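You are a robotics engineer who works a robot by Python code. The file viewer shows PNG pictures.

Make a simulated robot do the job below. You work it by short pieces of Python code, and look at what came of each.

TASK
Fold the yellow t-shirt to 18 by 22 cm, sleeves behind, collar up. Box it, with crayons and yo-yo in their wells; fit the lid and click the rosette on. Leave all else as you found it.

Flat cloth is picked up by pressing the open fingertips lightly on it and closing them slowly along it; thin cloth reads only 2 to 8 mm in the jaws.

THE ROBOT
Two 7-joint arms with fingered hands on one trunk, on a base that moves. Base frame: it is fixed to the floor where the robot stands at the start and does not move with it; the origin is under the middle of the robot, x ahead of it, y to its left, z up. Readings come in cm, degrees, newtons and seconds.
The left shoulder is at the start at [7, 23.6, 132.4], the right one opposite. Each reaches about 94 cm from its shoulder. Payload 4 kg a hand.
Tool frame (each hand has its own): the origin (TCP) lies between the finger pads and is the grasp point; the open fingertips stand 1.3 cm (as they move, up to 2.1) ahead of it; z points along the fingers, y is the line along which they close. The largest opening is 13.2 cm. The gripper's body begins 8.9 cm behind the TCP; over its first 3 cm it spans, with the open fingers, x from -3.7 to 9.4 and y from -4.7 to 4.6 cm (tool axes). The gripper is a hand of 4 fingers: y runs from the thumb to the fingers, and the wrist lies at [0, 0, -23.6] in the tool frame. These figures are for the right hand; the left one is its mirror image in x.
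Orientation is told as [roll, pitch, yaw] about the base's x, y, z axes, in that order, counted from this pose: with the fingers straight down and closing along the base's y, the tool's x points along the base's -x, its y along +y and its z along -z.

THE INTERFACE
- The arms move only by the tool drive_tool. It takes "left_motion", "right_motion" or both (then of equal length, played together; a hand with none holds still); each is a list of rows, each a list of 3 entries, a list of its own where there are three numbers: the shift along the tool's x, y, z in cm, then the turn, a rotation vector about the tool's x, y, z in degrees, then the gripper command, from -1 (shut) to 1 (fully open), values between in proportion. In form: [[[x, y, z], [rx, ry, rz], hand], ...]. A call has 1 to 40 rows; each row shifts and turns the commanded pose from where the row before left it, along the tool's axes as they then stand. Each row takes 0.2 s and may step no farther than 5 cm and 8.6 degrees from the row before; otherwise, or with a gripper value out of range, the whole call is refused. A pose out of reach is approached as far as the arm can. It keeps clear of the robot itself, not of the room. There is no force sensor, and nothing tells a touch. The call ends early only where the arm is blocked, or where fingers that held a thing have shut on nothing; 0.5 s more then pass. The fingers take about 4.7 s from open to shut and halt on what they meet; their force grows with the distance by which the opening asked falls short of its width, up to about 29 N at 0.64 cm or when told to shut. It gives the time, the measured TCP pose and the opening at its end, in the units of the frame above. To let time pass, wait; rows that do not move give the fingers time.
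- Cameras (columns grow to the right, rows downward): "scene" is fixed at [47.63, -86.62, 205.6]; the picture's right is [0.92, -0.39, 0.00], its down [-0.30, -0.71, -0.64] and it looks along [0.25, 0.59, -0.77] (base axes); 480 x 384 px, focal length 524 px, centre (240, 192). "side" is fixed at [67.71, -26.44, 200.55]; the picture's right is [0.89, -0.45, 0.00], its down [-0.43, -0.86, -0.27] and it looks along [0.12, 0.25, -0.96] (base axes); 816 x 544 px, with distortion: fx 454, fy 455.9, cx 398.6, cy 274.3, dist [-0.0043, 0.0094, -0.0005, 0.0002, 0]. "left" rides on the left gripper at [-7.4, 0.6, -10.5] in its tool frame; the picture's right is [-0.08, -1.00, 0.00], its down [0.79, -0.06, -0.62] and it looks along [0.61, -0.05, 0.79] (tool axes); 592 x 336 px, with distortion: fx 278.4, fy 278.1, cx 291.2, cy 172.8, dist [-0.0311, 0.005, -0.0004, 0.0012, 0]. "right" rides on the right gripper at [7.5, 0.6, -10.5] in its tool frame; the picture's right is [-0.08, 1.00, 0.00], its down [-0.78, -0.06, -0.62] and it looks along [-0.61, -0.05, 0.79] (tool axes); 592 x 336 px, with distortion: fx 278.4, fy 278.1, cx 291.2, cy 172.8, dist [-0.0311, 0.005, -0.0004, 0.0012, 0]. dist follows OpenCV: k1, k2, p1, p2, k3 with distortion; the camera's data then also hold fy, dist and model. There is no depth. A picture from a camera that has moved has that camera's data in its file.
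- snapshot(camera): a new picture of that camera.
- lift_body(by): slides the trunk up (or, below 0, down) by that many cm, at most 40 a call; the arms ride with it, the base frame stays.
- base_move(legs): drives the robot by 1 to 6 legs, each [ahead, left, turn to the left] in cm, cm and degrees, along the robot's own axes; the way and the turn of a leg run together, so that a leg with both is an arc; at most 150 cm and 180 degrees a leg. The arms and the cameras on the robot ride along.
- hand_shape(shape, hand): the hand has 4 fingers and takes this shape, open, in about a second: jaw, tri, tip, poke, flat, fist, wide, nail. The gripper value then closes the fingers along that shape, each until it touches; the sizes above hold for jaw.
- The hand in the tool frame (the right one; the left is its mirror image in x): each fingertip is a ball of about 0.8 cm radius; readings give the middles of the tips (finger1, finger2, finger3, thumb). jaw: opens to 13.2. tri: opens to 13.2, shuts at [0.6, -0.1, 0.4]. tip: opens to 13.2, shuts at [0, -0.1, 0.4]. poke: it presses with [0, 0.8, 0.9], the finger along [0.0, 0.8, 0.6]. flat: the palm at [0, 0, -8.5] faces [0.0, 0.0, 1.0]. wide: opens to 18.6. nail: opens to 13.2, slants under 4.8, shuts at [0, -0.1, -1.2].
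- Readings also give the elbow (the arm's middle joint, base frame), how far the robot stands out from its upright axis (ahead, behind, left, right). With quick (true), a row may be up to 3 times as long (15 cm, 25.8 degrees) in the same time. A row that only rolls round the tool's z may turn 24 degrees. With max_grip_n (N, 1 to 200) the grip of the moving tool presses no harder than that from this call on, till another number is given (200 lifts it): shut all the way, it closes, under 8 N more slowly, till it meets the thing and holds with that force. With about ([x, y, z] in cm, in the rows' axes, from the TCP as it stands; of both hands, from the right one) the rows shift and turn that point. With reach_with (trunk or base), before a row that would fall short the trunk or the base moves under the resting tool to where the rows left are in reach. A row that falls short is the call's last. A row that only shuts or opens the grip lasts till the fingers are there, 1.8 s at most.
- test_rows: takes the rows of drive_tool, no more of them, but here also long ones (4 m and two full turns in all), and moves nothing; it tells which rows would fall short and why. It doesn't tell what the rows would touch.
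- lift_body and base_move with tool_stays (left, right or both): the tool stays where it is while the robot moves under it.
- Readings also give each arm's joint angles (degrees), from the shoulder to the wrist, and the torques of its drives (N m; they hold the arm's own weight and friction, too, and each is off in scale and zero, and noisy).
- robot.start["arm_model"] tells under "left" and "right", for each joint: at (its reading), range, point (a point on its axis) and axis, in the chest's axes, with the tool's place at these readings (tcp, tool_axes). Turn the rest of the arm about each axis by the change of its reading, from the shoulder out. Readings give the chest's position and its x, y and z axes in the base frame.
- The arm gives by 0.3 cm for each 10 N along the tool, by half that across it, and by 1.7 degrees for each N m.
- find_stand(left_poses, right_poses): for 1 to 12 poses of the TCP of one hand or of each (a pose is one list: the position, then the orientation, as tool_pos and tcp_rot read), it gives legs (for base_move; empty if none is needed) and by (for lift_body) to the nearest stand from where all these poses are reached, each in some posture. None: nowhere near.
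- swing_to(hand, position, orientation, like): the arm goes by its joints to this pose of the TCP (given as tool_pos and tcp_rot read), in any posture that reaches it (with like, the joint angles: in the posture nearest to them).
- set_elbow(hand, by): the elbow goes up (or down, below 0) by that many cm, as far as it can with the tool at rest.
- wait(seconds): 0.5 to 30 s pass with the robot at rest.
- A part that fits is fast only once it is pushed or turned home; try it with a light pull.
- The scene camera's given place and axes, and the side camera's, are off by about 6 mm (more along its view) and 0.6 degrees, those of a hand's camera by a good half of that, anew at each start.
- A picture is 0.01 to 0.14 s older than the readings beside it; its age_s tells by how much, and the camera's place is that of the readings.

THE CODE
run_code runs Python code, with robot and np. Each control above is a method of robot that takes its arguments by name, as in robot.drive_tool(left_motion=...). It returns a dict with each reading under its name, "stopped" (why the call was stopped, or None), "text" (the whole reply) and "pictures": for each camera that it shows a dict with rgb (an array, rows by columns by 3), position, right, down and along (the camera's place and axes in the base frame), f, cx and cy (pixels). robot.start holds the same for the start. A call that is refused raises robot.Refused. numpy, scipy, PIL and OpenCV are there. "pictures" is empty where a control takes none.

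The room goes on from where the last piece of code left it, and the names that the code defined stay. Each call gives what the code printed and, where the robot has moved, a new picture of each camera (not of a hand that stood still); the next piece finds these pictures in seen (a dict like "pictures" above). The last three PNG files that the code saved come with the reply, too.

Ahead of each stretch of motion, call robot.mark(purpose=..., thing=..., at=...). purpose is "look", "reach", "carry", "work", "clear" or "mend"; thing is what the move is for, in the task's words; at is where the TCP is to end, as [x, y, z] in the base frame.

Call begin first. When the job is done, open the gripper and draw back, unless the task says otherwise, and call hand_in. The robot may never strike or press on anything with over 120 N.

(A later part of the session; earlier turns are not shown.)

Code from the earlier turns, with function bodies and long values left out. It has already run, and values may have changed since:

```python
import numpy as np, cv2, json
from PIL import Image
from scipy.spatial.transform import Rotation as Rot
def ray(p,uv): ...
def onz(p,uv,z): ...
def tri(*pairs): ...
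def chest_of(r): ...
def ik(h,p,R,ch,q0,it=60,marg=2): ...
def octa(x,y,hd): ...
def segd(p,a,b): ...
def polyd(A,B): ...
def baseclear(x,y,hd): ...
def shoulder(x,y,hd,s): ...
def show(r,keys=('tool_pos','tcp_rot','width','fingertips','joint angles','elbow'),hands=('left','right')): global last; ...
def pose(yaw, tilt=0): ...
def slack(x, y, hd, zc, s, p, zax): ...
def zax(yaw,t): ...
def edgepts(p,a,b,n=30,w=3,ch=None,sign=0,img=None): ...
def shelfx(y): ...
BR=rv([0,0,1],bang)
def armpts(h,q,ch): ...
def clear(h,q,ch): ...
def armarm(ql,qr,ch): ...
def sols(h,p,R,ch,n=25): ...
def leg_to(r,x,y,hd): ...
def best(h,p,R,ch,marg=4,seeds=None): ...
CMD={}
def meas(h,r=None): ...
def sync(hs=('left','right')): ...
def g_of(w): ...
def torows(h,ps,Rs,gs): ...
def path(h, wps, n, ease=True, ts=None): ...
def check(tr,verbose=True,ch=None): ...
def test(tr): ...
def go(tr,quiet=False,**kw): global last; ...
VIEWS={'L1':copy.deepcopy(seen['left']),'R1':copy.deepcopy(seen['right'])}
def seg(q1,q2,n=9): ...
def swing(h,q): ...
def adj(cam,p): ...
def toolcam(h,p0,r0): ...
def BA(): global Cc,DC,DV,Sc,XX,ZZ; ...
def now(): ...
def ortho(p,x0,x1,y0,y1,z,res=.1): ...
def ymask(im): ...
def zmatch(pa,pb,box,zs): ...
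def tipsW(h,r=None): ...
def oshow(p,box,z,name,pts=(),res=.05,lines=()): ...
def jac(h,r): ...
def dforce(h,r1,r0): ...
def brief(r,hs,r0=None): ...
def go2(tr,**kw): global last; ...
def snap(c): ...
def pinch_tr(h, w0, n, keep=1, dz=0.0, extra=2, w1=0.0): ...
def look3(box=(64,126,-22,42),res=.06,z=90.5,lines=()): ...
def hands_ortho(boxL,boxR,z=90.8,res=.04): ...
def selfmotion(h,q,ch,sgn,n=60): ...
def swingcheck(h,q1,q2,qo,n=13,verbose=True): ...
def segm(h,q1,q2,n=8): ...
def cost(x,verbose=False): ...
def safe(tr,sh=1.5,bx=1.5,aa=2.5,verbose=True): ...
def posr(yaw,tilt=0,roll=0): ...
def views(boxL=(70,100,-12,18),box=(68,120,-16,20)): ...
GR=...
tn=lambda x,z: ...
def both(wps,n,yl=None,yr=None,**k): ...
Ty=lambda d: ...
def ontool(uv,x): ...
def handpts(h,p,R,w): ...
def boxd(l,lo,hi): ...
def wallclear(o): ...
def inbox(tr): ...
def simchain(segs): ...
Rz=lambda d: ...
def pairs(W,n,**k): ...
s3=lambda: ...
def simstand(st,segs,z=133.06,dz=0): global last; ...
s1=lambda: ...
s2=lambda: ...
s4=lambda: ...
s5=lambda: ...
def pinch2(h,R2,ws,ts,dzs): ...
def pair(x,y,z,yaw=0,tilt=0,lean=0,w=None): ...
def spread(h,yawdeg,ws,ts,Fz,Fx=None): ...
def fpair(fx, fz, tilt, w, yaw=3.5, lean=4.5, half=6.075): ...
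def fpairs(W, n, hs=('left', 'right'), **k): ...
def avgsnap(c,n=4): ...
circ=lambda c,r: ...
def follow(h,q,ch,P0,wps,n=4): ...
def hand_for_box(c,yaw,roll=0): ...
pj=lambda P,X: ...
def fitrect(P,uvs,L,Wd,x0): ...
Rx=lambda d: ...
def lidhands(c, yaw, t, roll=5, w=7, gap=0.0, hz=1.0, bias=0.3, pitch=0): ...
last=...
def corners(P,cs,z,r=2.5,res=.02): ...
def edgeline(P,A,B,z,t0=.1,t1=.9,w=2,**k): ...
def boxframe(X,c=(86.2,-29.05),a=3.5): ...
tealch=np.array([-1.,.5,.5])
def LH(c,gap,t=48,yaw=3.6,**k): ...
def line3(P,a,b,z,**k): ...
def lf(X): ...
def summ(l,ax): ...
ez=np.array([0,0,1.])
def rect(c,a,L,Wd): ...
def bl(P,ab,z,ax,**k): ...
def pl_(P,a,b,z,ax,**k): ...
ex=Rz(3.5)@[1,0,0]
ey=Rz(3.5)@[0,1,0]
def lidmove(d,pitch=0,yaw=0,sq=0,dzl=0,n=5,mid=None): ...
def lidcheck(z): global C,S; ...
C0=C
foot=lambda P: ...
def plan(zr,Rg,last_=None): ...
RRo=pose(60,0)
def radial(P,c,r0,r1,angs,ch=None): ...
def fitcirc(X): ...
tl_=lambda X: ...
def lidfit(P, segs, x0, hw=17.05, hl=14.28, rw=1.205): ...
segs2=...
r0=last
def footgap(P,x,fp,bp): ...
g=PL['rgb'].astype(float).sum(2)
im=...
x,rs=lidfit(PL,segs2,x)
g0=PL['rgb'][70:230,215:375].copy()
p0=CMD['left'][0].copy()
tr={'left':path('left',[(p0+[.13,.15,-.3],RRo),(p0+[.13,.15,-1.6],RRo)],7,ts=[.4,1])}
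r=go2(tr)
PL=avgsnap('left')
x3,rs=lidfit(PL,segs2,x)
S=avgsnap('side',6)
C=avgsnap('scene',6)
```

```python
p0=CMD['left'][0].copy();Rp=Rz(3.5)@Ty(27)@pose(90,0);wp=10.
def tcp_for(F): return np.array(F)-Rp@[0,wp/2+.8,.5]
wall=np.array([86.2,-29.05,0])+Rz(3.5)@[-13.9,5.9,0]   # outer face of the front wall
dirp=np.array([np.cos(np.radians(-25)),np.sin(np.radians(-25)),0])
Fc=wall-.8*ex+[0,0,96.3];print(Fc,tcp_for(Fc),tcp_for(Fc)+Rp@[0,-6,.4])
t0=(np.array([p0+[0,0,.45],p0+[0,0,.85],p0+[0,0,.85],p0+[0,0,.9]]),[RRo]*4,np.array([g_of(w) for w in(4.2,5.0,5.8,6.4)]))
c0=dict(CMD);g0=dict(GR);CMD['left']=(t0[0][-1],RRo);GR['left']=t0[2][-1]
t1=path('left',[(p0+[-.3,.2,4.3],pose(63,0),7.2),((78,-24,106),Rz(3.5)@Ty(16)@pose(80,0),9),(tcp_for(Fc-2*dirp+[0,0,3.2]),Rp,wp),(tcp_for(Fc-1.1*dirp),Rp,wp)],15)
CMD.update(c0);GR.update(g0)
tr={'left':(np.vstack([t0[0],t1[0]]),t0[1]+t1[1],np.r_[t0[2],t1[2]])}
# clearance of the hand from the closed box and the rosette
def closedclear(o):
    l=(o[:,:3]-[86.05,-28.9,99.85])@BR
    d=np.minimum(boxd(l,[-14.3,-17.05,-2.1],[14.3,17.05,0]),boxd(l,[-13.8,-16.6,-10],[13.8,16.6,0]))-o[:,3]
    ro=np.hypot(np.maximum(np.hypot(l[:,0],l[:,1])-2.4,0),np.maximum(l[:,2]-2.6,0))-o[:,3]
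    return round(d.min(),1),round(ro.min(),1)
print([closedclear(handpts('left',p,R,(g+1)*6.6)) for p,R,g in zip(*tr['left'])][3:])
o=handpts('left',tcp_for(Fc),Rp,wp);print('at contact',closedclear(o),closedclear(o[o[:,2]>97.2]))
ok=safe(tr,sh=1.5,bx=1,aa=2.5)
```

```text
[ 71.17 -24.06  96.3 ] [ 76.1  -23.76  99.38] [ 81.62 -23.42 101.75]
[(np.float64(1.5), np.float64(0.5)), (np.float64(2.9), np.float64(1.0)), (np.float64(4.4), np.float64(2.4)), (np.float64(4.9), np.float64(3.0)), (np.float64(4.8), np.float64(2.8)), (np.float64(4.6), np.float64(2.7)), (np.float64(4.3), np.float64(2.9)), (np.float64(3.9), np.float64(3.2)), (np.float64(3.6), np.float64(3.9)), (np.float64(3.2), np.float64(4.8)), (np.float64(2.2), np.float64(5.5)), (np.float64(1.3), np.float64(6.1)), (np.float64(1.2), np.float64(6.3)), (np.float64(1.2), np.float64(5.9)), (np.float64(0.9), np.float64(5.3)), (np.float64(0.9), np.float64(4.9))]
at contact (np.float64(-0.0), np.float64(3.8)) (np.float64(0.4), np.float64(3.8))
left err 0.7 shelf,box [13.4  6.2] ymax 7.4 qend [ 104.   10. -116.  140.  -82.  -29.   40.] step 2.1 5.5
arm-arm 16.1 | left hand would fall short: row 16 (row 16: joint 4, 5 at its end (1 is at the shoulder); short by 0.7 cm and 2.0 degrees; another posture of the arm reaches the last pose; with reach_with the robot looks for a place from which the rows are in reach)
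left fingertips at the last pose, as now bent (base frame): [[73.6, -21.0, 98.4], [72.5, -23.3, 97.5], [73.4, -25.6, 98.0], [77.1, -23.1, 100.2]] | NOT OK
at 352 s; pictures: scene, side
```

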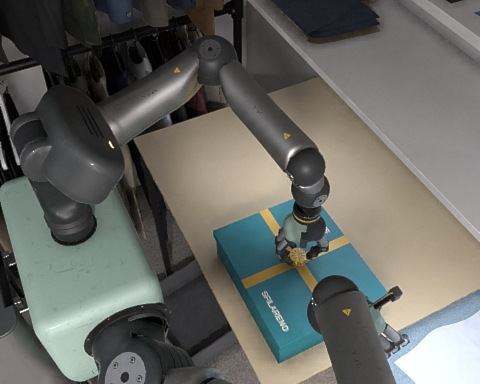

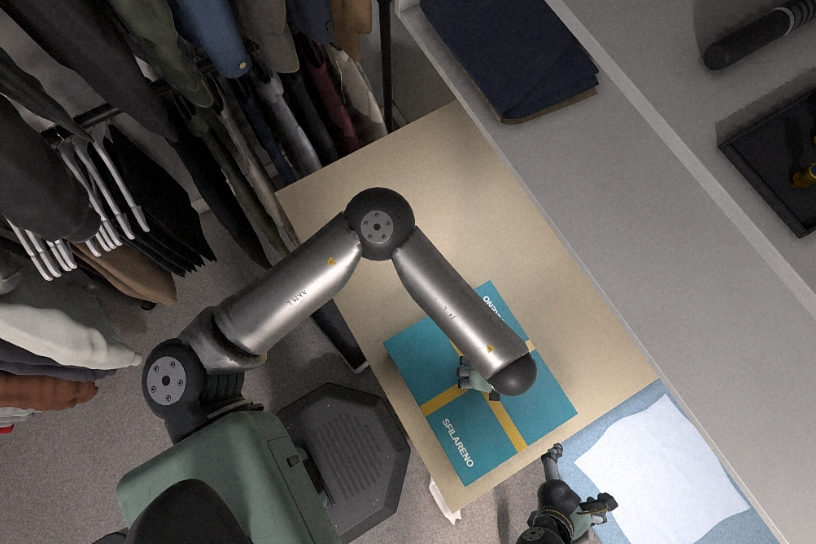

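```python
import inspect
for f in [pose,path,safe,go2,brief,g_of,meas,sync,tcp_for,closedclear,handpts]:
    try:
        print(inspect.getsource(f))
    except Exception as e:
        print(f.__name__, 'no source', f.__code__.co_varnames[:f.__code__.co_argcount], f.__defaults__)
print(CMD); print(GR)
from PIL import Image
for c in ['scene','side','left']:
    r=robot.snapshot(camera=c)
    Image.fromarray(r['pictures'][c]['rgb']).save(f'/tmp/now_{c}.png')
print(r['text'])
```

```text
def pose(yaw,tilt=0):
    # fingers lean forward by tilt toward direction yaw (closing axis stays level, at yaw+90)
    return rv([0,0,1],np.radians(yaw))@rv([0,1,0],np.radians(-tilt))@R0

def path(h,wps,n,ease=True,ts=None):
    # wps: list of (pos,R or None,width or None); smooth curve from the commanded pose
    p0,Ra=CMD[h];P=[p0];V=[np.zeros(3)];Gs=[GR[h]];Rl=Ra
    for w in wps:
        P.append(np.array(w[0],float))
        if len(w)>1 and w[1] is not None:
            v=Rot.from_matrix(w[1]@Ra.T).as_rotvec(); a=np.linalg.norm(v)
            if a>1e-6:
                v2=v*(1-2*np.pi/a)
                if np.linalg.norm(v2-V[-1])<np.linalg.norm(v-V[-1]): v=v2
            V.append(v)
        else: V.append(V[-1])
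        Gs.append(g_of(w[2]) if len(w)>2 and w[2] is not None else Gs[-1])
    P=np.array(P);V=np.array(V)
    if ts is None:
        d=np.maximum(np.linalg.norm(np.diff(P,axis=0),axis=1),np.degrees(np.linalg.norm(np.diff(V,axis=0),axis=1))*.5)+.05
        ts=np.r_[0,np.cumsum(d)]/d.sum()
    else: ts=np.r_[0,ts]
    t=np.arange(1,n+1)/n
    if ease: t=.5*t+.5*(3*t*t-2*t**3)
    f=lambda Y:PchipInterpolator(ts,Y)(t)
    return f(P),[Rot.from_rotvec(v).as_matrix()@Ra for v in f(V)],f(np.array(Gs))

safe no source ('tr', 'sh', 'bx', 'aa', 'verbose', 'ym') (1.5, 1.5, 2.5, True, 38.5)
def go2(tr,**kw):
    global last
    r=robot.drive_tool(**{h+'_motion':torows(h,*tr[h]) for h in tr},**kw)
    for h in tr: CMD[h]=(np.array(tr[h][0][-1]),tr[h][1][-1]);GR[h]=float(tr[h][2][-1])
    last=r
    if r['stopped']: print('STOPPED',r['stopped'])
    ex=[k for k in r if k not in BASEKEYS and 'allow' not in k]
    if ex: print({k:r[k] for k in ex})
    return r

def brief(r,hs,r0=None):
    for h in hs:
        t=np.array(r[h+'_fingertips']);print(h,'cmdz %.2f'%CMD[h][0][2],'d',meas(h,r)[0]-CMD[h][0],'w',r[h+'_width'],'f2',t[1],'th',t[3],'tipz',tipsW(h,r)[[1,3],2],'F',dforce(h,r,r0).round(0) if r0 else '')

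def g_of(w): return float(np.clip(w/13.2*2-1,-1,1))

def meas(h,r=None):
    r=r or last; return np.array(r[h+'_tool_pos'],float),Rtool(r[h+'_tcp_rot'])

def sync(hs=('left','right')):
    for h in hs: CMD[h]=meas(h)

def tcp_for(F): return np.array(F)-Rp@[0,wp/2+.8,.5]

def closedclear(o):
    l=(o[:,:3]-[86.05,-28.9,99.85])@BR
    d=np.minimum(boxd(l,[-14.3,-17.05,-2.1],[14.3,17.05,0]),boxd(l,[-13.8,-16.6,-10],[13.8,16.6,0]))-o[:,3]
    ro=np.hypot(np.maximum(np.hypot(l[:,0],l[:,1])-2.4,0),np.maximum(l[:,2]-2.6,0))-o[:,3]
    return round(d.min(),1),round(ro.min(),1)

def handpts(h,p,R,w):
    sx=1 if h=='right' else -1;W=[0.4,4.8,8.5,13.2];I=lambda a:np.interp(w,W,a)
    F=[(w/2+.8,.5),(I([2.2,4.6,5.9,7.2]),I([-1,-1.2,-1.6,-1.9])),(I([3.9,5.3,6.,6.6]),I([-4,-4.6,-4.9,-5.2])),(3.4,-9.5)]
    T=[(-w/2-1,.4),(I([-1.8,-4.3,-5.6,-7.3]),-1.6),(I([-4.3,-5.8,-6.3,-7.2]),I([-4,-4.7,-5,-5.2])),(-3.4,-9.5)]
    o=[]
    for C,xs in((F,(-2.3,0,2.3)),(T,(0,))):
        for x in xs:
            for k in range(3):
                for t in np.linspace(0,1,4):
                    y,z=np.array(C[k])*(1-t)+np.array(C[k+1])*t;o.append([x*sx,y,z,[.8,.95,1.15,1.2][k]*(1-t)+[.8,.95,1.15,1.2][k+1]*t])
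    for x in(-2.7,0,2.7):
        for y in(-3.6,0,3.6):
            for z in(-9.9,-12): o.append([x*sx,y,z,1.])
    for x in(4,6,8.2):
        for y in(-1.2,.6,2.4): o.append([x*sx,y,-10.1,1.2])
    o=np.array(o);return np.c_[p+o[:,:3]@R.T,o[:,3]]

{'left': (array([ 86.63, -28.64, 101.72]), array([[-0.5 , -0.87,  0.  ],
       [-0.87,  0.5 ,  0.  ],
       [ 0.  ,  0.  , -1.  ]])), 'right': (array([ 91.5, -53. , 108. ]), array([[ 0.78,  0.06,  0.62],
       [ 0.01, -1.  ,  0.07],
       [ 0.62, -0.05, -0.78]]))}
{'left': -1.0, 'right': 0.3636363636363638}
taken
at 352 s; pictures: now_scene.png, now_side.png, now_left.png
```

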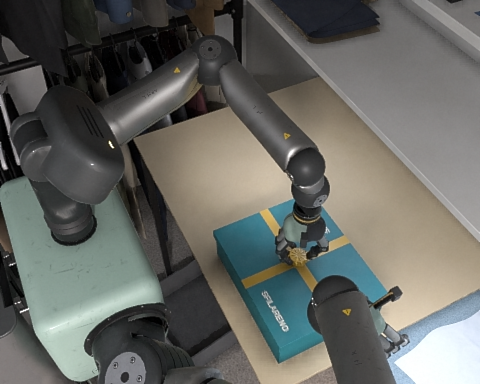

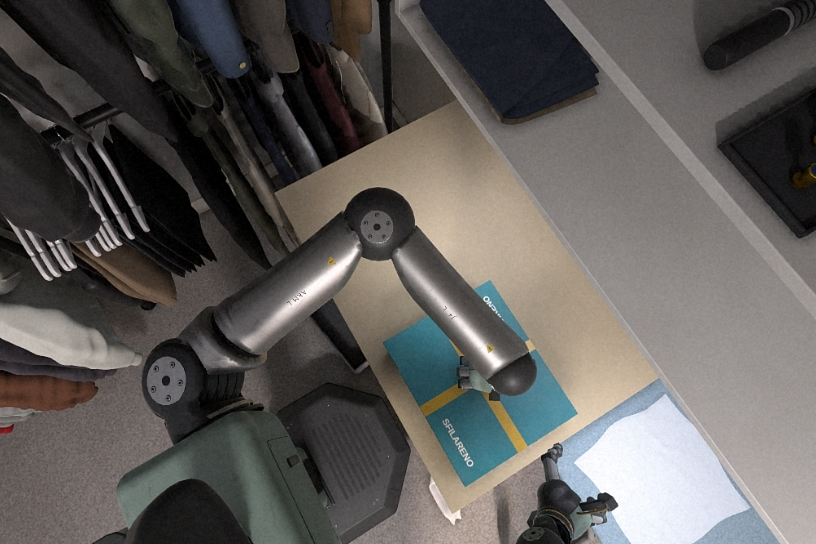

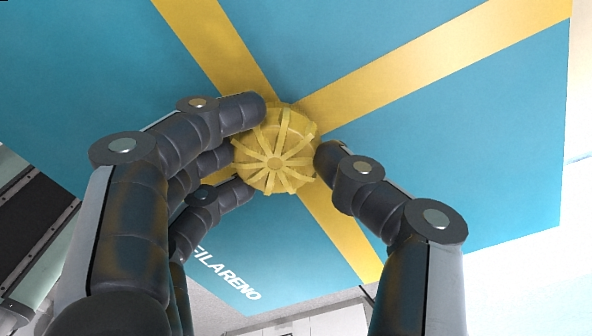

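```python
for c in ['scene','side']:
    Image.fromarray(robot.start['pictures'][c]['rgb']).save(f'/tmp/start_{c}.png')
print(t0['left'][0] if isinstance(t0,dict) else t0)
print(type(tr), tr.keys())
for i,(p,R,g) in enumerate(zip(*tr['left'])):
    print(i,np.round(p,2),round(float(g),2),np.round(R[:,2],2),np.round(R[:,1],2))
print(Fc,dirp,wp,Rp,ex,ey,ez,BR)
print(last['text'])
```

```text
(array([[ 86.63, -28.64, 102.17],
       [ 86.63, -28.64, 102.57],
       [ 86.63, -28.64, 102.57],
       [ 86.63, -28.64, 102.62]]), [array([[-0.5 , -0.87,  0.  ],
       [-0.87,  0.5 ,  0.  ],
       [ 0.  ,  0.  , -1.  ]]), array([[-0.5 , -0.87,  0.  ],
       [-0.87,  0.5 ,  0.  ],
       [ 0.  ,  0.  , -1.  ]]), array([[-0.5 , -0.87,  0.  ],
       [-0.87,  0.5 ,  0.  ],
       [ 0.  ,  0.  , -1.  ]]), array([[-0.5 , -0.87,  0.  ],
       [-0.87,  0.5 ,  0.  ],
       [ 0.  ,  0.  , -1.  ]])], array([-0.36, -0.24, -0.12, -0.03]))
<class 'dict'> dict_keys(['left'])
0 [ 86.63 -28.64 102.17] -0.36 [ 0.  0. -1.] [-0.87  0.5   0.  ]
1 [ 86.63 -28.64 102.57] -0.24 [ 0.  0. -1.] [-0.87  0.5   0.  ]
2 [ 86.63 -28.64 102.57] -0.12 [ 0.  0. -1.] [-0.87  0.5   0.  ]
3 [ 86.63 -28.64 102.62] -0.03 [ 0.  0. -1.] [-0.87  0.5   0.  ]
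4 [ 86.59 -28.62 104.02] 0.01 [ 0.  0. -1.] [-0.87  0.49  0.  ]
5 [ 86.46 -28.53 105.59] 0.06 [ 0.  0. -1.] [-0.88  0.47  0.  ]
6 [ 86.2  -28.36 106.02] 0.11 [ 0. -0. -1.] [-0.9   0.44 -0.  ]
7 [ 85.49 -27.93 106.02] 0.16 [ 0.02 -0.   -1.  ] [-0.92  0.4  -0.02]
8 [ 84.25 -27.2  106.02] 0.2 [ 0.06 -0.   -1.  ] [-0.93  0.35 -0.05]
9 [ 82.61 -26.27 106.02] 0.24 [ 0.11 -0.   -0.99] [-0.95  0.29 -0.11]
10 [ 80.79 -25.29 106.01] 0.29 [ 0.17  0.   -0.99] [-0.96  0.22 -0.17]
11 [ 79.06 -24.44 106.01] 0.33 [ 0.23  0.01 -0.97] [-0.96  0.16 -0.23]
12 [ 77.67 -23.89 105.97] 0.38 [ 0.29  0.02 -0.96] [-0.95  0.1  -0.29]
13 [ 76.25 -23.45 105.36] 0.43 [ 0.35  0.02 -0.93] [-0.93  0.04 -0.35]
14 [ 75.03 -23.11 104.29] 0.48 [ 0.42  0.03 -0.91] [-0.91 -0.02 -0.42]
15 [ 74.36 -22.93 103.09] 0.51 [ 0.45  0.03 -0.89] [-0.89 -0.05 -0.45]
16 [ 74.34 -22.94 101.91] 0.52 [ 0.45  0.03 -0.89] [-0.89 -0.05 -0.45]
17 [ 74.67 -23.1  100.56] 0.52 [ 0.45  0.03 -0.89] [-0.89 -0.05 -0.45]
18 [ 75.1  -23.29  99.38] 0.52 [ 0.45  0.03 -0.89] [-0.89 -0.05 -0.45]
[ 71.17 -24.06  96.3 ] [ 0.91 -0.42  0.  ] 10.0 [[ 0.06 -0.89  0.45]
 [-1.   -0.05  0.03]
 [-0.   -0.45 -0.89]] [1.   0.06 0.  ] [-0.06  1.    0.  ] [0. 0. 1.] [[ 1.   -0.06  0.  ]
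 [ 0.06  1.    0.  ]
 [ 0.    0.    1.  ]]
t: 351.6
left_tool_pos: [86.62, -28.67, 102.59]
left_tcp_rot: [-0.1, 0.0, 59.9]
left_width: 3.33
left_shape: jaw
left_fingertips: [[-2.29, 1.65, 0.28], [-0.05, 3.09, 0.43], [2.31, 2.2, 0.41], [0.02, -2.16, 0.22]]
left_joint angles: [108.6, 10.8, -112.8, 98.3, -68.3, 15.1, -36.9]
left_joint torques: [10.46, -1.36, 3.26, -1.52, 0.24, -0.71, -0.16]
left_elbow: [75.39, -3.58, 143.0]
right_tool_pos: [91.41, -52.99, 108.12]
right_tcp_rot: [-3.2, 38.9, -178.7]
right_width: 8.92
right_shape: jaw
right_fingertips: [[2.29, 5.24, 0.53], [-0.03, 5.31, 0.57], [-2.32, 5.37, 0.66], [-0.04, -5.35, 0.38]]
right_joint angles: [117.7, 55.0, -121.3, 136.0, -62.1, -32.4, -104.1]
right_joint torques: [10.78, -3.25, 7.27, -0.96, 0.5, -0.83, -0.24]
right_elbow: [67.49, -81.9, 141.99]
left joints allow a turn about the tool's z of: [150.0, -210.0]
trunk travel left (down, up): [-81.0, 13.0]
robot x, y, heading: [37.18, -33.22, 3.8]
stands out: [56.0, 29.0, 33.0, 58.0]
chest position: [37.26, -33.42, 133.08]
chest axes: [[0.998, 0.0639, -0.0019], [-0.0639, 0.998, 0.0012], [0.002, -0.0011, 1.0]]
at 352 s; pictures: start_scene.png, start_side.png
```

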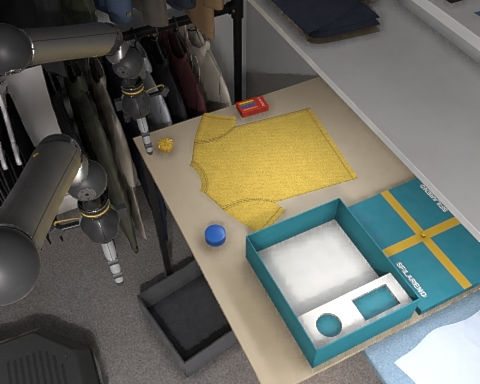

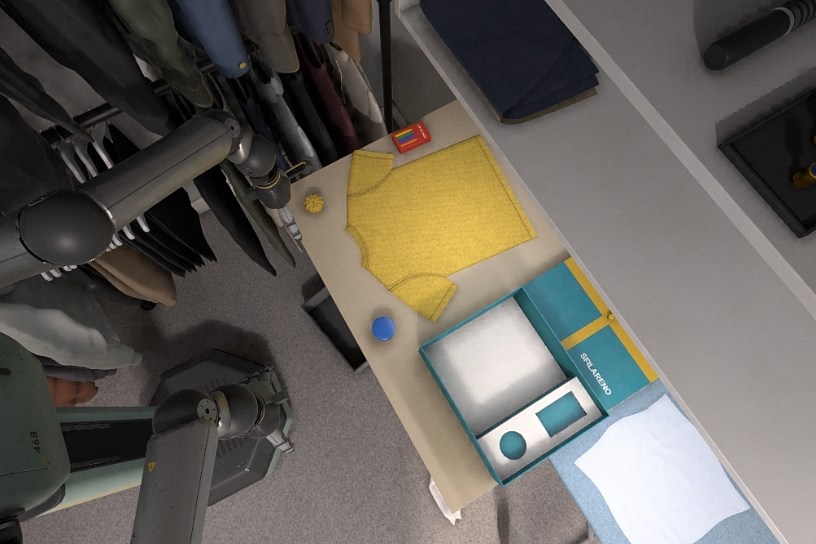

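```python
def mkpush(tilt,wp_,zc=96.3,back=1.4,yaw=3.5):
    global Rp,wp
    Rp=Rz(yaw)@Ty(tilt)@pose(90,0); wp=wp_
    F=np.array([71.17,-24.06,zc])
    save=(CMD['left'],GR['left'])
    CMD['left']=(t0['left'][0][-1] if isinstance(t0,dict) else t0[0][-1],RRo); GR['left']=-0.03
    p1=CMD['left'][0]
    Rm=Rot.from_rotvec(.7*Rot.from_matrix(Rp@RRo.T).as_rotvec()).as_matrix()@RRo
    a=tcp_for(F-back*dirp+[0,0,3.0]); b=tcp_for(F-1.0*dirp)
    mid=.72*a+.28*p1; mid[2]=105.8
    t=path('left',[(p1+[-.3,.2,3.2],RRo,7.3),(mid,Rm,wp_-1.),(a,Rp,wp_),(b,Rp,wp_)],15)
    CMD['left'],GR['left']=save
    T0=t0['left'] if isinstance(t0,dict) else t0
    return {'left':(np.r_[T0[0],t[0]],list(T0[1])+list(t[1]),np.r_[T0[2],t[2]])}
for tilt,w_ in [(27,10),(24,11.5),(22,12.5),(20,13.2)]:
    tr_=mkpush(tilt,w_)
    print(tilt,w_,[closedclear(handpts('left',p,R,(g+1)*6.6)) for p,R,g in zip(*tr_['left'])][4:])
    print(safe(tr_))
    print('contact',closedclear(handpts('left',tcp_for(Fc),Rp,wp)))
```

```text
27 10 [(np.float64(2.9), np.float64(1.0)), (np.float64(4.4), np.float64(2.4)), (np.float64(4.7), np.float64(2.9)), (np.float64(4.6), np.float64(2.7)), (np.float64(4.3), np.float64(2.5)), (np.float64(4.1), np.float64(2.7)), (np.float64(3.7), np.float64(3.1)), (np.float64(3.3), np.float64(3.5)), (np.float64(3.0), np.float64(4.0)), (np.float64(2.5), np.float64(4.8)), (np.float64(1.2), np.float64(5.4)), (np.float64(0.5), np.float64(5.7)), (np.float64(0.7), np.float64(5.4)), (np.float64(0.6), np.float64(5.0)), (np.float64(0.8), np.float64(4.8))]
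left err 0.1 shelf,box [13.4  6.1] ymax 7.2 qend [ 104.   10. -115.  140.  -82.  -29.   40.] step 1.8 6.1
arm-arm 16.1 | every row is in reach | OK
True
contact (np.float64(-0.0), np.float64(3.8))
24 11.5 [(np.float64(2.8), np.float64(1.0)), (np.float64(4.3), np.float64(2.3)), (np.float64(4.7), np.float64(2.9)), (np.float64(4.6), np.float64(2.8)), (np.float64(4.4), np.float64(2.6)), (np.float64(4.1), np.float64(2.7)), (np.float64(3.7), np.float64(3.1)), (np.float64(3.3), np.float64(3.5)), (np.float64(3.0), np.float64(3.9)), (np.float64(2.4), np.float64(4.4)), (np.float64(1.1), np.float64(4.8)), (np.float64(0.5), np.float64(4.9)), (np.float64(0.7), np.float64(4.5)), (np.float64(0.6), np.float64(4.1)), (np.float64(0.8), np.float64(3.9))]
left err 0.0 shelf,box [13.4  6.3] ymax 7.4 qend [ 106.   13. -116.  137.  -76.  -25.   33.] step 1.8 5.9
arm-arm 16.1 | every row is in reach | OK
True
contact (np.float64(-0.0), np.float64(3.0))
22 12.5 [(np.float64(2.8), np.float64(1.0)), (np.float64(4.3), np.float64(2.3)), (np.float64(4.7), np.float64(2.9)), (np.float64(4.6), np.float64(2.8)), (np.float64(4.4), np.float64(2.7)), (np.float64(4.1), np.float64(2.7)), (np.float64(3.8), np.float64(3.0)), (np.float64(3.4), np.float64(3.4)), (np.float64(3.0), np.float64(3.9)), (np.float64(2.4), np.float64(4.3)), (np.float64(1.1), np.float64(4.5)), (np.float64(0.6), np.float64(4.5)), (np.float64(0.7), np.float64(4.0)), (np.float64(0.6), np.float64(3.6)), (np.float64(0.7), np.float64(3.4))]
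left err 0.0 shelf,box [13.4  6.4] ymax 7.6 qend [ 106.   15. -116.  136.  -74.  -23.   28.] step 1.8 5.8
arm-arm 16.1 | every row is in reach | OK
True
contact (np.float64(-0.1), np.float64(2.7))
20 13.2 [(np.float64(2.8), np.float64(1.0)), (np.float64(4.3), np.float64(2.3)), (np.float64(4.7), np.float64(2.9)), (np.float64(4.6), np.float64(2.8)), (np.float64(4.4), np.float64(2.7)), (np.float64(4.2), np.float64(2.7)), (np.float64(3.8), np.float64(3.0)), (np.float64(3.4), np.float64(3.4)), (np.float64(3.1), np.float64(3.8)), (np.float64(2.5), np.float64(4.2)), (np.float64(1.1), np.float64(4.2)), (np.float64(0.6), np.float64(4.1)), (np.float64(0.7), np.float64(3.7)), (np.float64(0.6), np.float64(3.4)), (np.float64(0.7), np.float64(3.2))]
left err 0.0 shelf,box [13.4  6.4] ymax 7.7 qend [ 106.   17. -115.  134.  -73.  -21.   25.] step 1.8 5.7
arm-arm 16.1 | every row is in reach | OK
True
contact (np.float64(-0.2), np.float64(2.5))
at 352 s; pictures: scene, side
```

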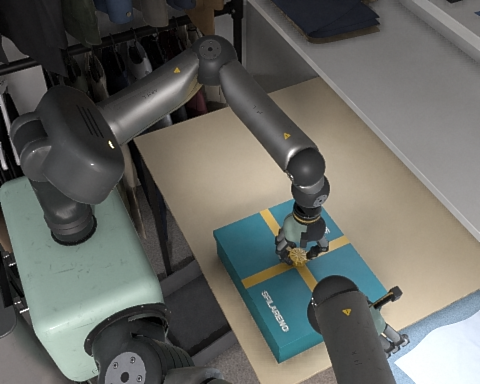

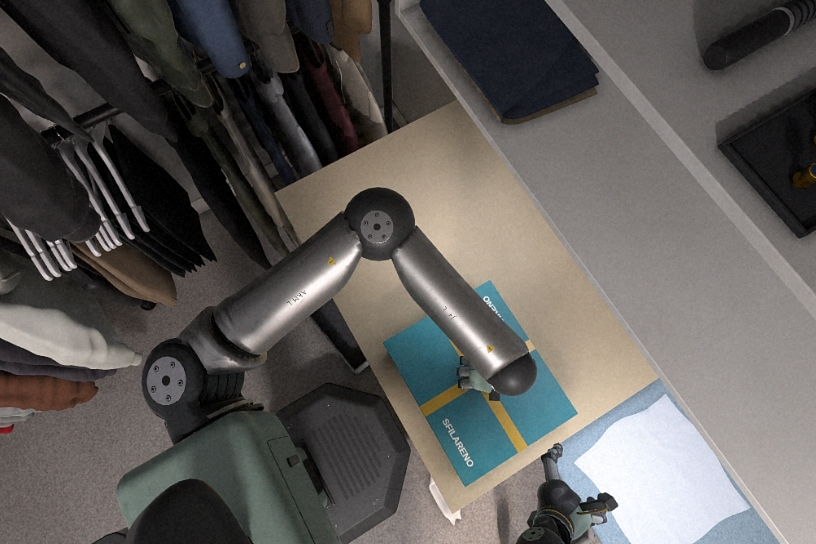

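```python
tr=mkpush(25,11,back=1.8)
print([tuple(map(float,closedclear(handpts('left',p,R,(g+1)*6.6)))) for p,R,g in zip(*tr['left'])][4:])
ok=safe(tr)
if ok:
    P_,R_,G_=tr['left']
    robot.mark(purpose='clear',thing='rosette',at=[float(v) for v in P_[3]])
    r=go2({'left':(P_[:4],R_[:4],G_[:4])},max_grip_n=15)
    brief(r,['left'])
    if r['left_width']>5.5 and not r['stopped']:
        robot.mark(purpose='mend',thing='box',at=[float(v) for v in P_[-1]])
        r=go2({'left':(P_[4:],R_[4:],G_[4:])})
        brief(r,['left']); r_pre=r
        print(tipsW('left',r))
```

```text
[(2.9, 1.0), (4.4, 2.4), (4.7, 2.9), (4.6, 2.7), (4.4, 2.6), (4.1, 2.7), (3.7, 3.1), (3.3, 3.5), (3.0, 4.0), (2.4, 4.7), (1.2, 5.2), (0.9, 5.4), (1.0, 5.1), (0.8, 4.6), (0.8, 4.1)]
left err 0.0 shelf,box [13.4  6.2] ymax 7.4 qend [ 106.   12. -117.  138.  -76.  -27.   35.] step 1.9 6.0
arm-arm 16.1 | every row is in reach | OK
left cmdz 102.62 d [-0.04  0.05 -0.05] w 6.36 f2 [-0.08  4.03  0.5 ] th [-0.05 -4.11  0.28] tipz [102.06 102.3 ] F 
left cmdz 99.42 d [-0.01  0.12  0.01] w 10.84 f2 [-0.03  6.33  0.57] th [ 0.05 -6.39  0.44] tipz [ 96.24 101.73] F 
[[ 70.2  -21.17  96.2 ]
 [ 70.25 -23.46  96.24]
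 [ 70.52 -25.84  96.24]
 [ 81.71 -22.88 101.73]]
at 357 s; pictures: scene, left, side
```

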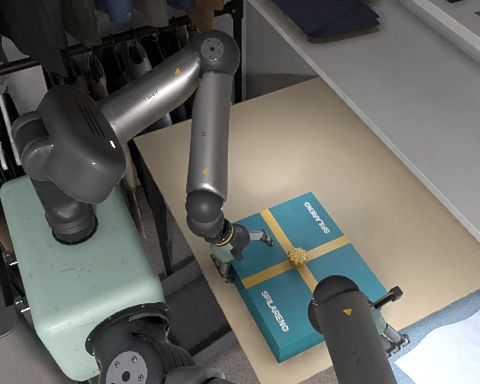

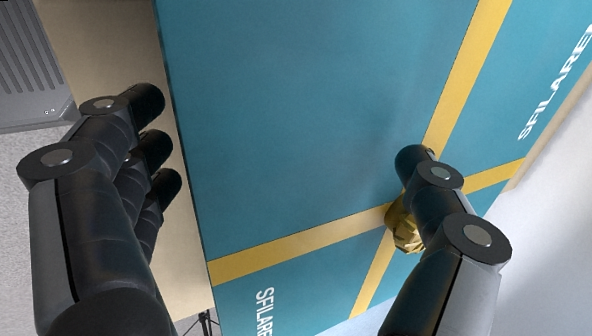

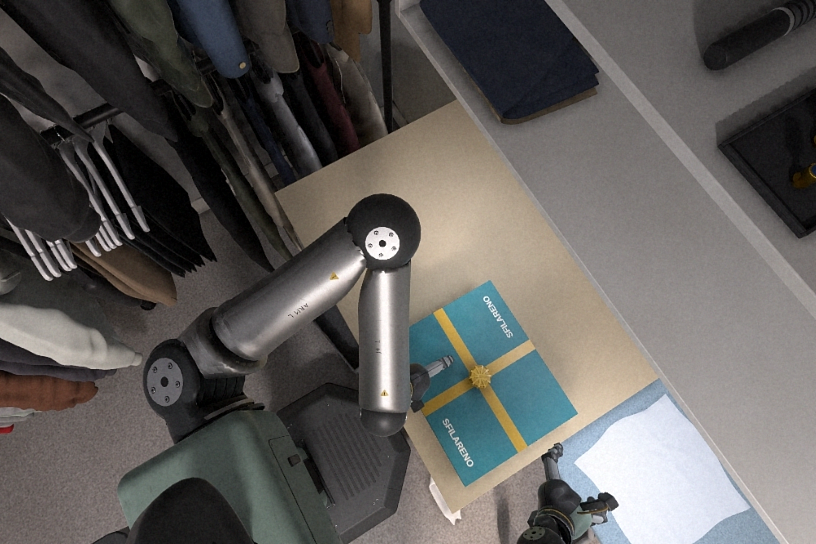

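```python
pe=tcp_for(Fc+4.0*dirp)
robot.mark(purpose='mend',thing='box',at=[float(v) for v in pe])
pm=tcp_for(Fc+0.9*dirp)
t={'left':path('left',[(pm,Rp,wp)],4,ease=False)}
r=go2(t); brief(r,['left'],r_pre)
F_=np.linalg.norm(dforce('left',r,r_pre)[:3])
print(F_)
if F_<25 and not r['stopped']:
    t={'left':path('left',[(pe,Rp,wp)],6)}
    r=go2(t); brief(r,['left'],r_pre)
```

```text
left cmdz 99.42 d [-0.2   0.15 -0.04] w 11.06 f2 [0.   6.33 0.59] th [ 0.05 -6.39  0.44] tipz [ 96.2  101.65] F [-3.  1. -1.]
3.802863851260589
left cmdz 99.42 d [-0.18  0.11  0.  ] w 11.03 f2 [-0.08  6.21  0.56] th [ 0.04 -6.53  0.35] tipz [ 96.31 101.84] F [-2.  1. -6.]
at 360 s; pictures: scene, left, side
```

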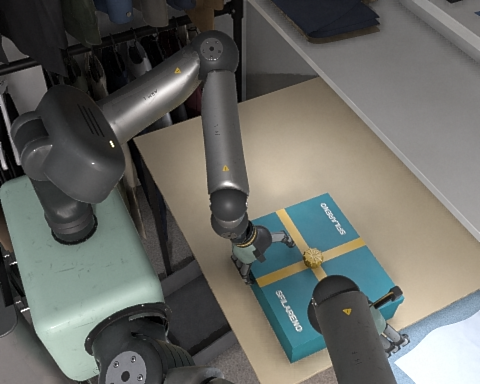

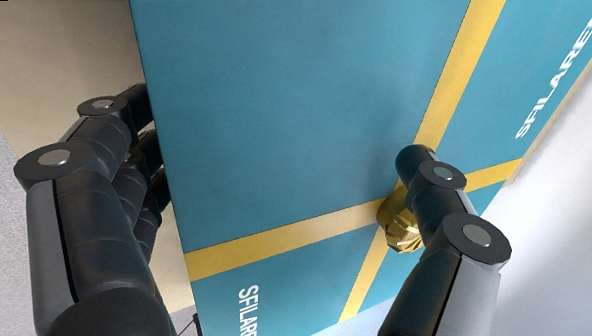

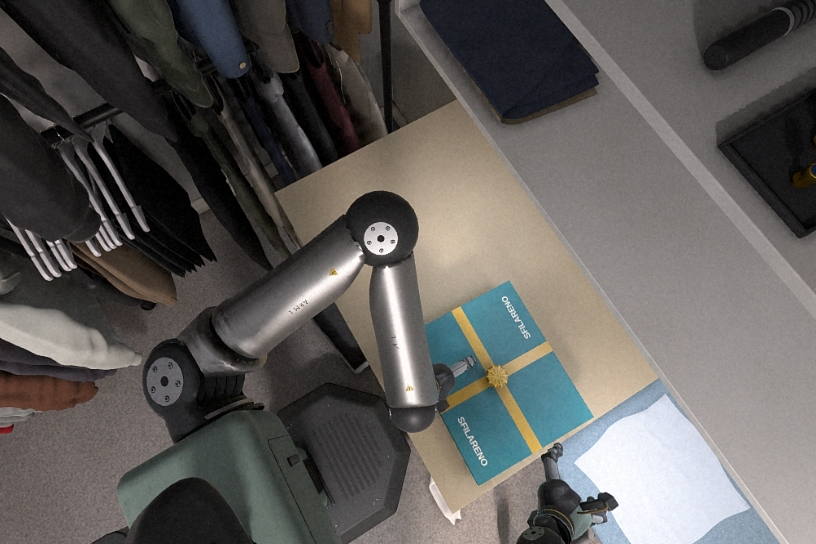

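```python
import cv2
def bp(P,uv,z):
    K=np.array([[P['f'],0,P['cx']],[0,P.get('fy',P['f']),P['cy']],[0,0,1.]])
    n=cv2.undistortPoints(np.array(uv,float).reshape(-1,1,2),K,np.array(P.get('dist',[0]*5),float)).reshape(-1,2)
    d=n[:,:1]*np.array(P['right'])+n[:,1:]*np.array(P['down'])+np.array(P['along'])
    o=np.array(P['position']);return o+d*((z-o[2])/d[:,2])[:,None]
S0=robot.start['pictures']['side'];S1=seen['side']
def big(P,box,s=4,fn='/tmp/a.png'):
    im=Image.fromarray(P['rgb']).crop(box).resize(((box[2]-box[0])*s,(box[3]-box[1])*s),Image.BICUBIC);im.save(fn)
big(S0,(380,265,630,500),4,'/tmp/a.png');big(S1,(380,265,630,500),4,'/tmp/b.png')
c0=bp(S0,[(419,349),(523,286),(608,415),(503,484)],99.45);print(c0,c0.mean(0))
c1=bp(S1,[(509,281),(594,417),(480,485)],99.85);print(c1,(c1[0]+c1[2])/2)
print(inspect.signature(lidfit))
```

```text
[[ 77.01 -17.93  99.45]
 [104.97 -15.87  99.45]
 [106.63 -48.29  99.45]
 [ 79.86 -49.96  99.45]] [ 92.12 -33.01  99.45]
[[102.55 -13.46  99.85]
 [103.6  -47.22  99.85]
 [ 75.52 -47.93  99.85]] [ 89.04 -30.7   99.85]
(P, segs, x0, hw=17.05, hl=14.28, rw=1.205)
at 360 s; pictures: a.png, b.png
```

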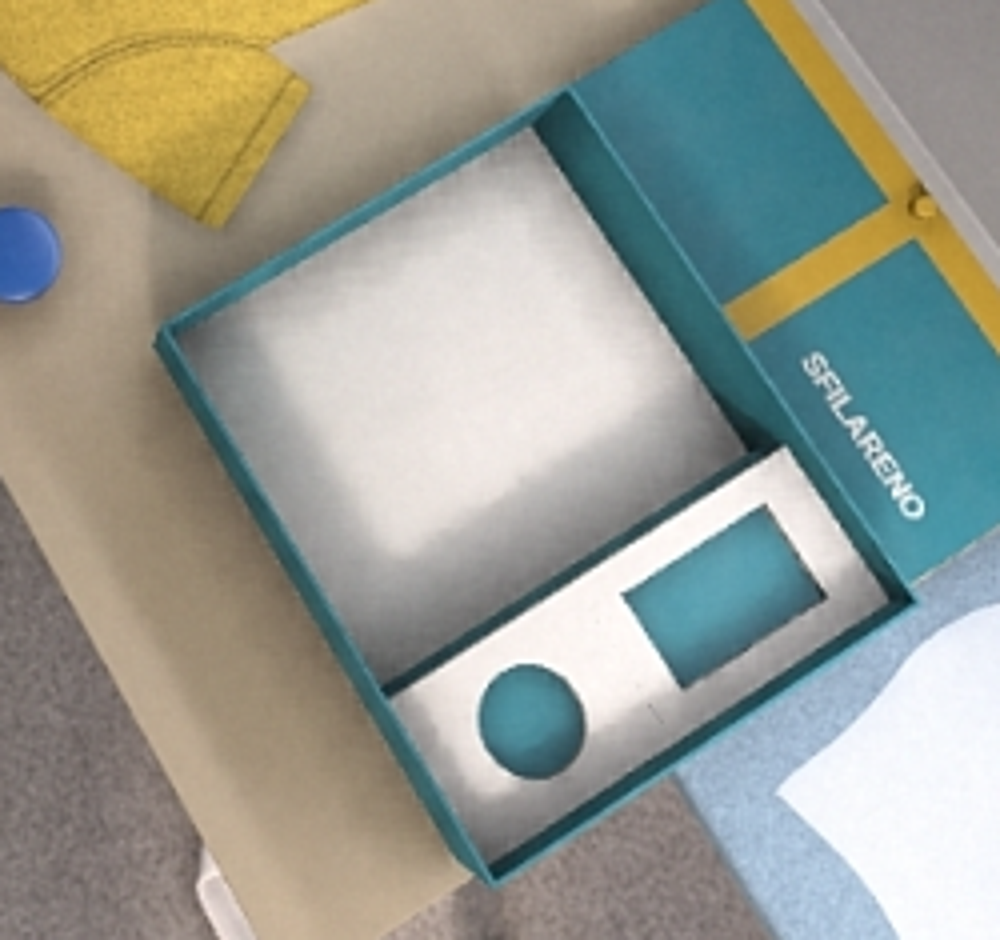

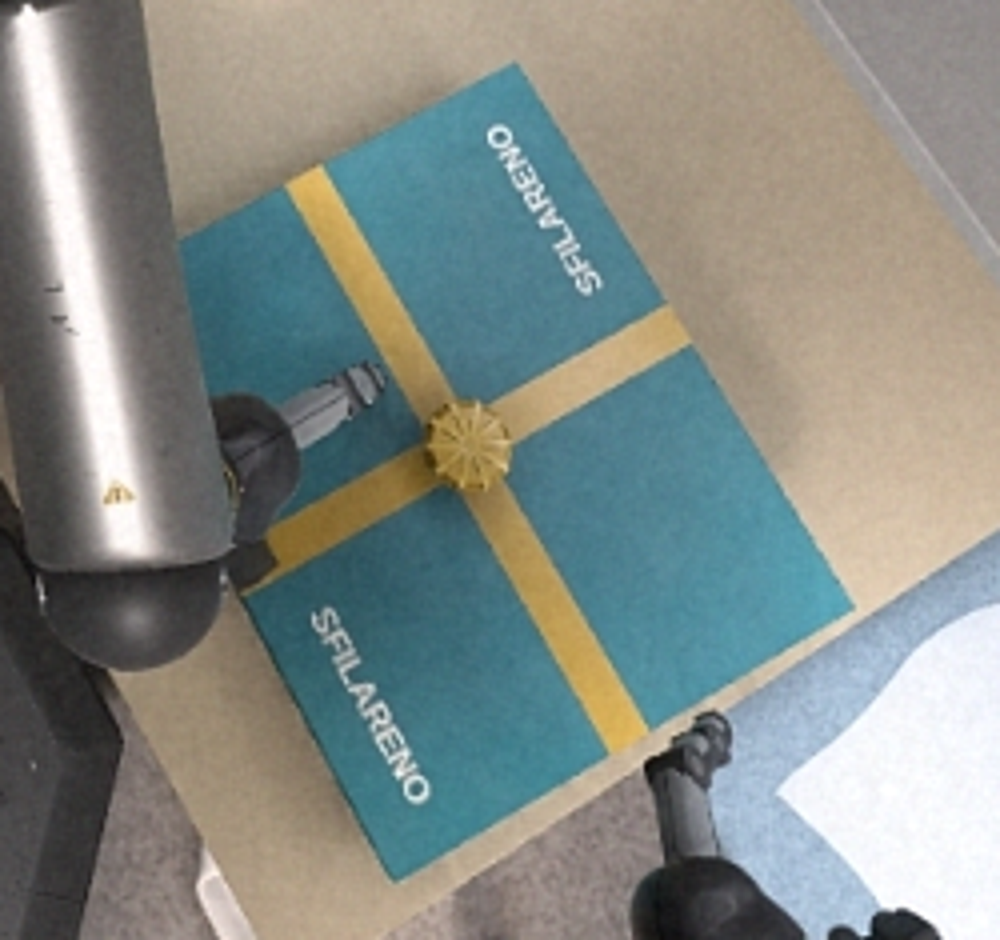

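```python
pl=CMD['left'][0].copy()
Rl2=Rz(3.5)@Ty(25)@pose(90,0)
tl=path('left',[(pl-1.3*dirp+[0,0,.8],Rp,wp+.4),(pl-1.6*dirp+[0,.8,6],Rp,12.),(np.array([80,-5,114.]),Rl2,13.2)],14)
pr,Rr=CMD['right']
trr=path('right',[(pr+[-3,-9,6],Rr,13.2)],14)
tr={'left':tl,'right':trr}
sh=np.r_[3.75*dirp[:2],0]
print([tuple(map(float,closedclear(handpts('left',p-sh,R,(g+1)*6.6)))) for p,R,g in zip(*tl)])
print([tuple(map(float,closedclear(handpts('right',p-sh,R,(g+1)*6.6)))) for p,R,g in zip(*trr)])
ok=safe(tr)
print(ok)
```

```text
[(0.7, 3.9), (0.7, 4.4), (0.9, 5.5), (2.0, 7.0), (3.2, 8.5), (4.5, 10.3), (5.8, 12.3), (6.9, 14.5), (7.9, 16.8), (8.7, 19.1), (9.3, 21.2), (10.0, 22.9), (10.8, 24.5), (11.7, 25.8)]
[(7.6, 15.3), (7.9, 15.7), (8.4, 16.3), (8.9, 16.9), (9.5, 17.6), (10.2, 18.4), (10.8, 19.2), (11.5, 20.0), (12.2, 20.7), (12.9, 21.5), (13.5, 22.2), (14.1, 22.8), (14.6, 23.3), (14.9, 23.7)]
left err 0.6 shelf,box [23.3  6.7] ymax 26.1 qend [ 123.   61. -104.  142.  -82.   -3.  -10.] step 2.6 0.0
right err 0.0 shelf,box [14.7 15.3] ymax -49.5 qend [ 130.   78. -119.  140.  -70.  -20. -120.] step 1.0 0.0
arm-arm 20.7 | left hand would fall short: row 11 (row 11: joint 4, 5 at its end (1 is at the shoulder); short by 2.6 cm and 0.0 degrees; another posture of the arm reaches the last pose; with reach_with the robot looks for a place from which the rows are in reach)
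left fingertips at the last pose, as now bent (base frame): [[74.4, -3.0, 110.9], [74.5, -5.3, 110.8], [74.6, -7.6, 110.9], [86.0, -4.6, 116.4]]
right fingertips at the last pose, as now bent (base frame): [[90.9, -67.0, 114.9], [89.2, -67.2, 113.3], [87.4, -67.2, 111.9], [88.4, -56.5, 114.0]] | NOT OK
False
at 360 s; pictures: scene, side
```

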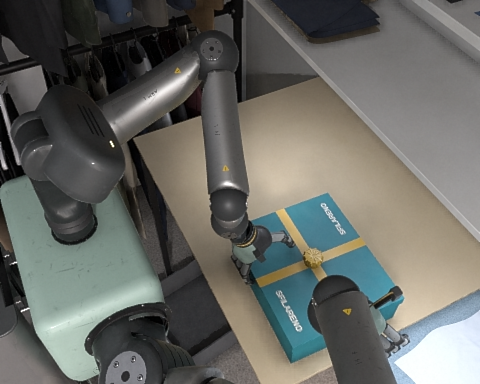

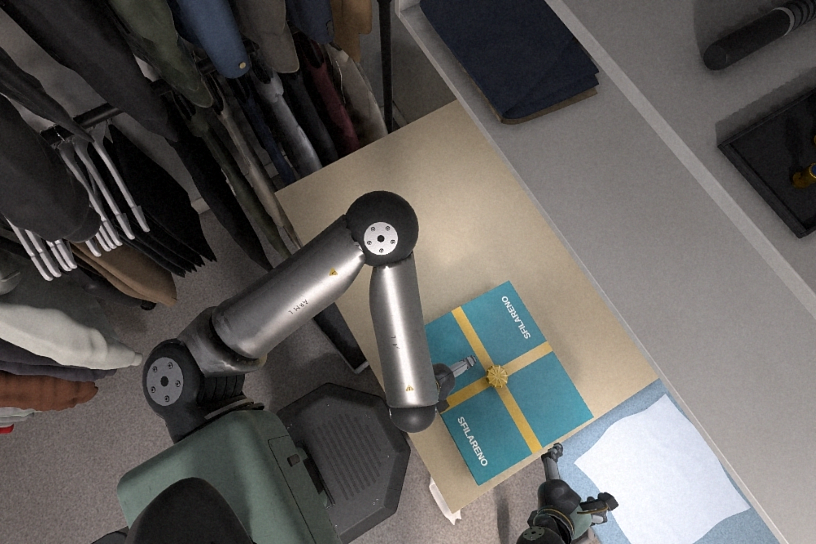

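```python
Rl2=Rz(3.5)@Ty(10)@pose(90,0)
pe_=np.array([83,-2,113.])
tl=path('left',[(pl-1.3*dirp+[0,0,.8],Rp,wp+.4),(pl-1.2*dirp+[0,.8,6],Rz(3.5)@Ty(23)@pose(90,0),12.),(pe_,Rl2,13.2)],14)
tr={'left':tl,'right':trr}
print([tuple(map(float,closedclear(handpts('left',p-sh,R,(g+1)*6.6)))) for p,R,g in zip(*tl)])
ok=safe(tr)
if ok:
    robot.mark(purpose='clear',thing='box',at=[float(v) for v in pe_])
    r=go2(tr,max_grip_n=200); brief(r,['left','right'])
```

```text
[(0.8, 4.0), (0.7, 4.5), (1.0, 5.6), (2.4, 7.0), (3.6, 8.3), (4.9, 9.9), (6.2, 11.8), (7.3, 14.0), (8.3, 16.4), (9.1, 18.9), (10.0, 21.5), (11.2, 23.8), (12.7, 25.7), (14.0, 27.3)]
left err 0.0 shelf,box [17.4  6.8] ymax 23.6 qend [ 135.   54. -126.  123.  -73.   13.  -25.] step 3.0 1.5
right err 0.0 shelf,box [14.7 15.3] ymax -49.5 qend [ 130.   78. -119.  140.  -70.  -20. -120.] step 1.0 0.0
arm-arm 20.8 | every row is in reach | OK
left cmdz 113.00 d [-0.01  0.08  0.05] w 12.95 f2 [0.03 7.38 0.51] th [ 0.   -7.68  0.29] tipz [111.27 114.1 ] F 
right cmdz 114.00 d [-0.04  0.11  0.02] w 13.1 f2 [-0.03  7.37  0.57] th [ 0.04 -7.46  0.39] tipz [113.23 114.08] F
at 364 s; pictures: scene, right, left, side
```

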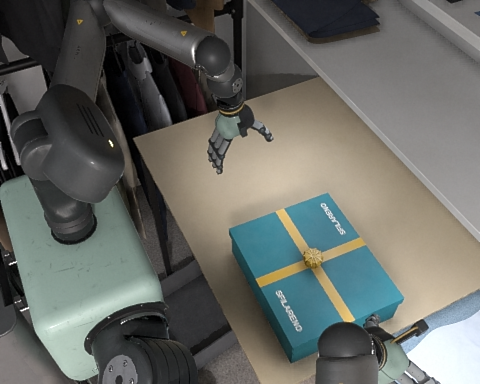

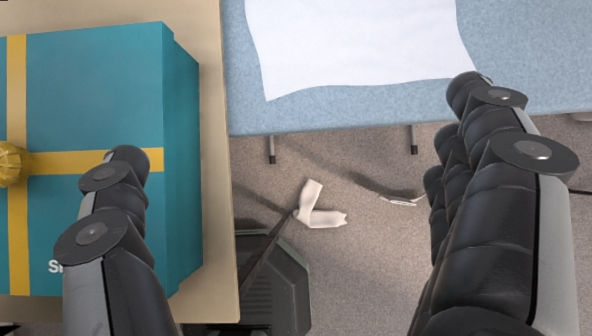

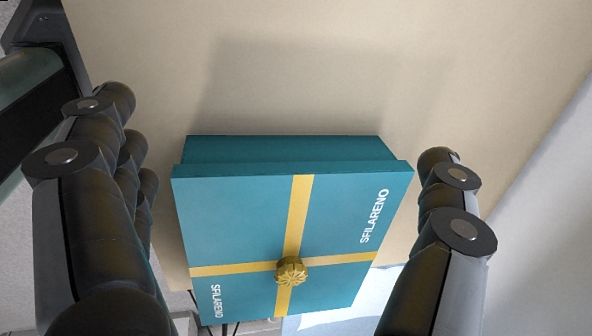

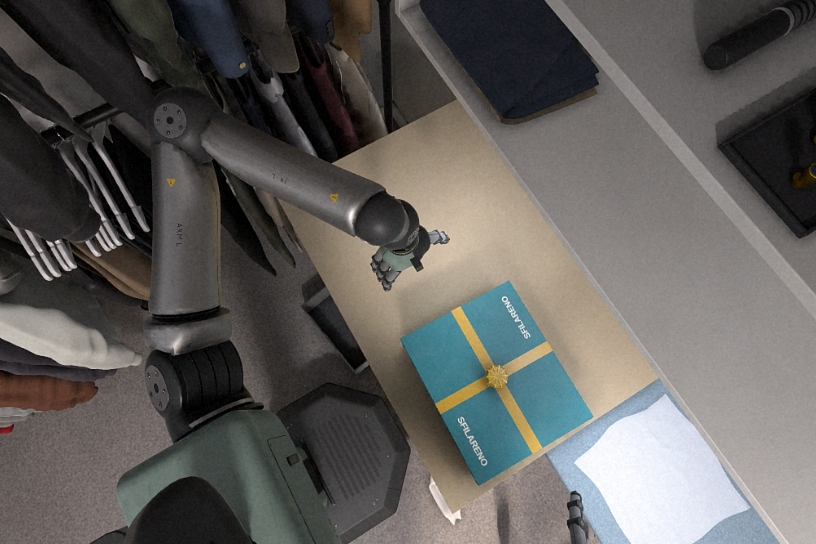

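```python
L=seen['left'];Rr_=seen['right']
big(L,(150,115,440,336),4,'/tmp/a.png')
big(Rr_,(0,0,250,336),3,'/tmp/b.png')
def ray(P,uv):
    K=np.array([[P['f'],0,P['cx']],[0,P.get('fy',P['f']),P['cy']],[0,0,1.]])
    n=cv2.undistortPoints(np.array(uv,float).reshape(-1,1,2),K,np.array(P.get('dist',[0]*5),float)).reshape(2)
    d=n[0]*np.array(P['right'])+n[1]*np.array(P['down'])+np.array(P['along']);return np.array(P['position']),d/np.linalg.norm(d)
print(bp(L,[(171.5,178),(414.5,170.5)],99.85), bp(L,[(174,165),(405.5,160.5)],97.75))
a=robot.start['pictures']['side']['rgb'].astype(float);b=seen['side']['rgb'].astype(float)
a=cv2.GaussianBlur(a,(0,0),1.5);b=cv2.GaussianBlur(b,(0,0),1.5)
b*=np.median(a.reshape(-1,3),0)/np.median(b.reshape(-1,3),0)
Image.fromarray(np.clip(np.abs(a-b)*4,0,255).astype(np.uint8)).save('/tmp/c.png')
```

```text
[[ 74.38 -13.71  99.85]
 [102.13 -12.69  99.85]] [[ 74.33 -13.62  97.75]
 [102.05 -12.71  97.75]]
at 364 s; pictures: a.png, b.png, c.png
```

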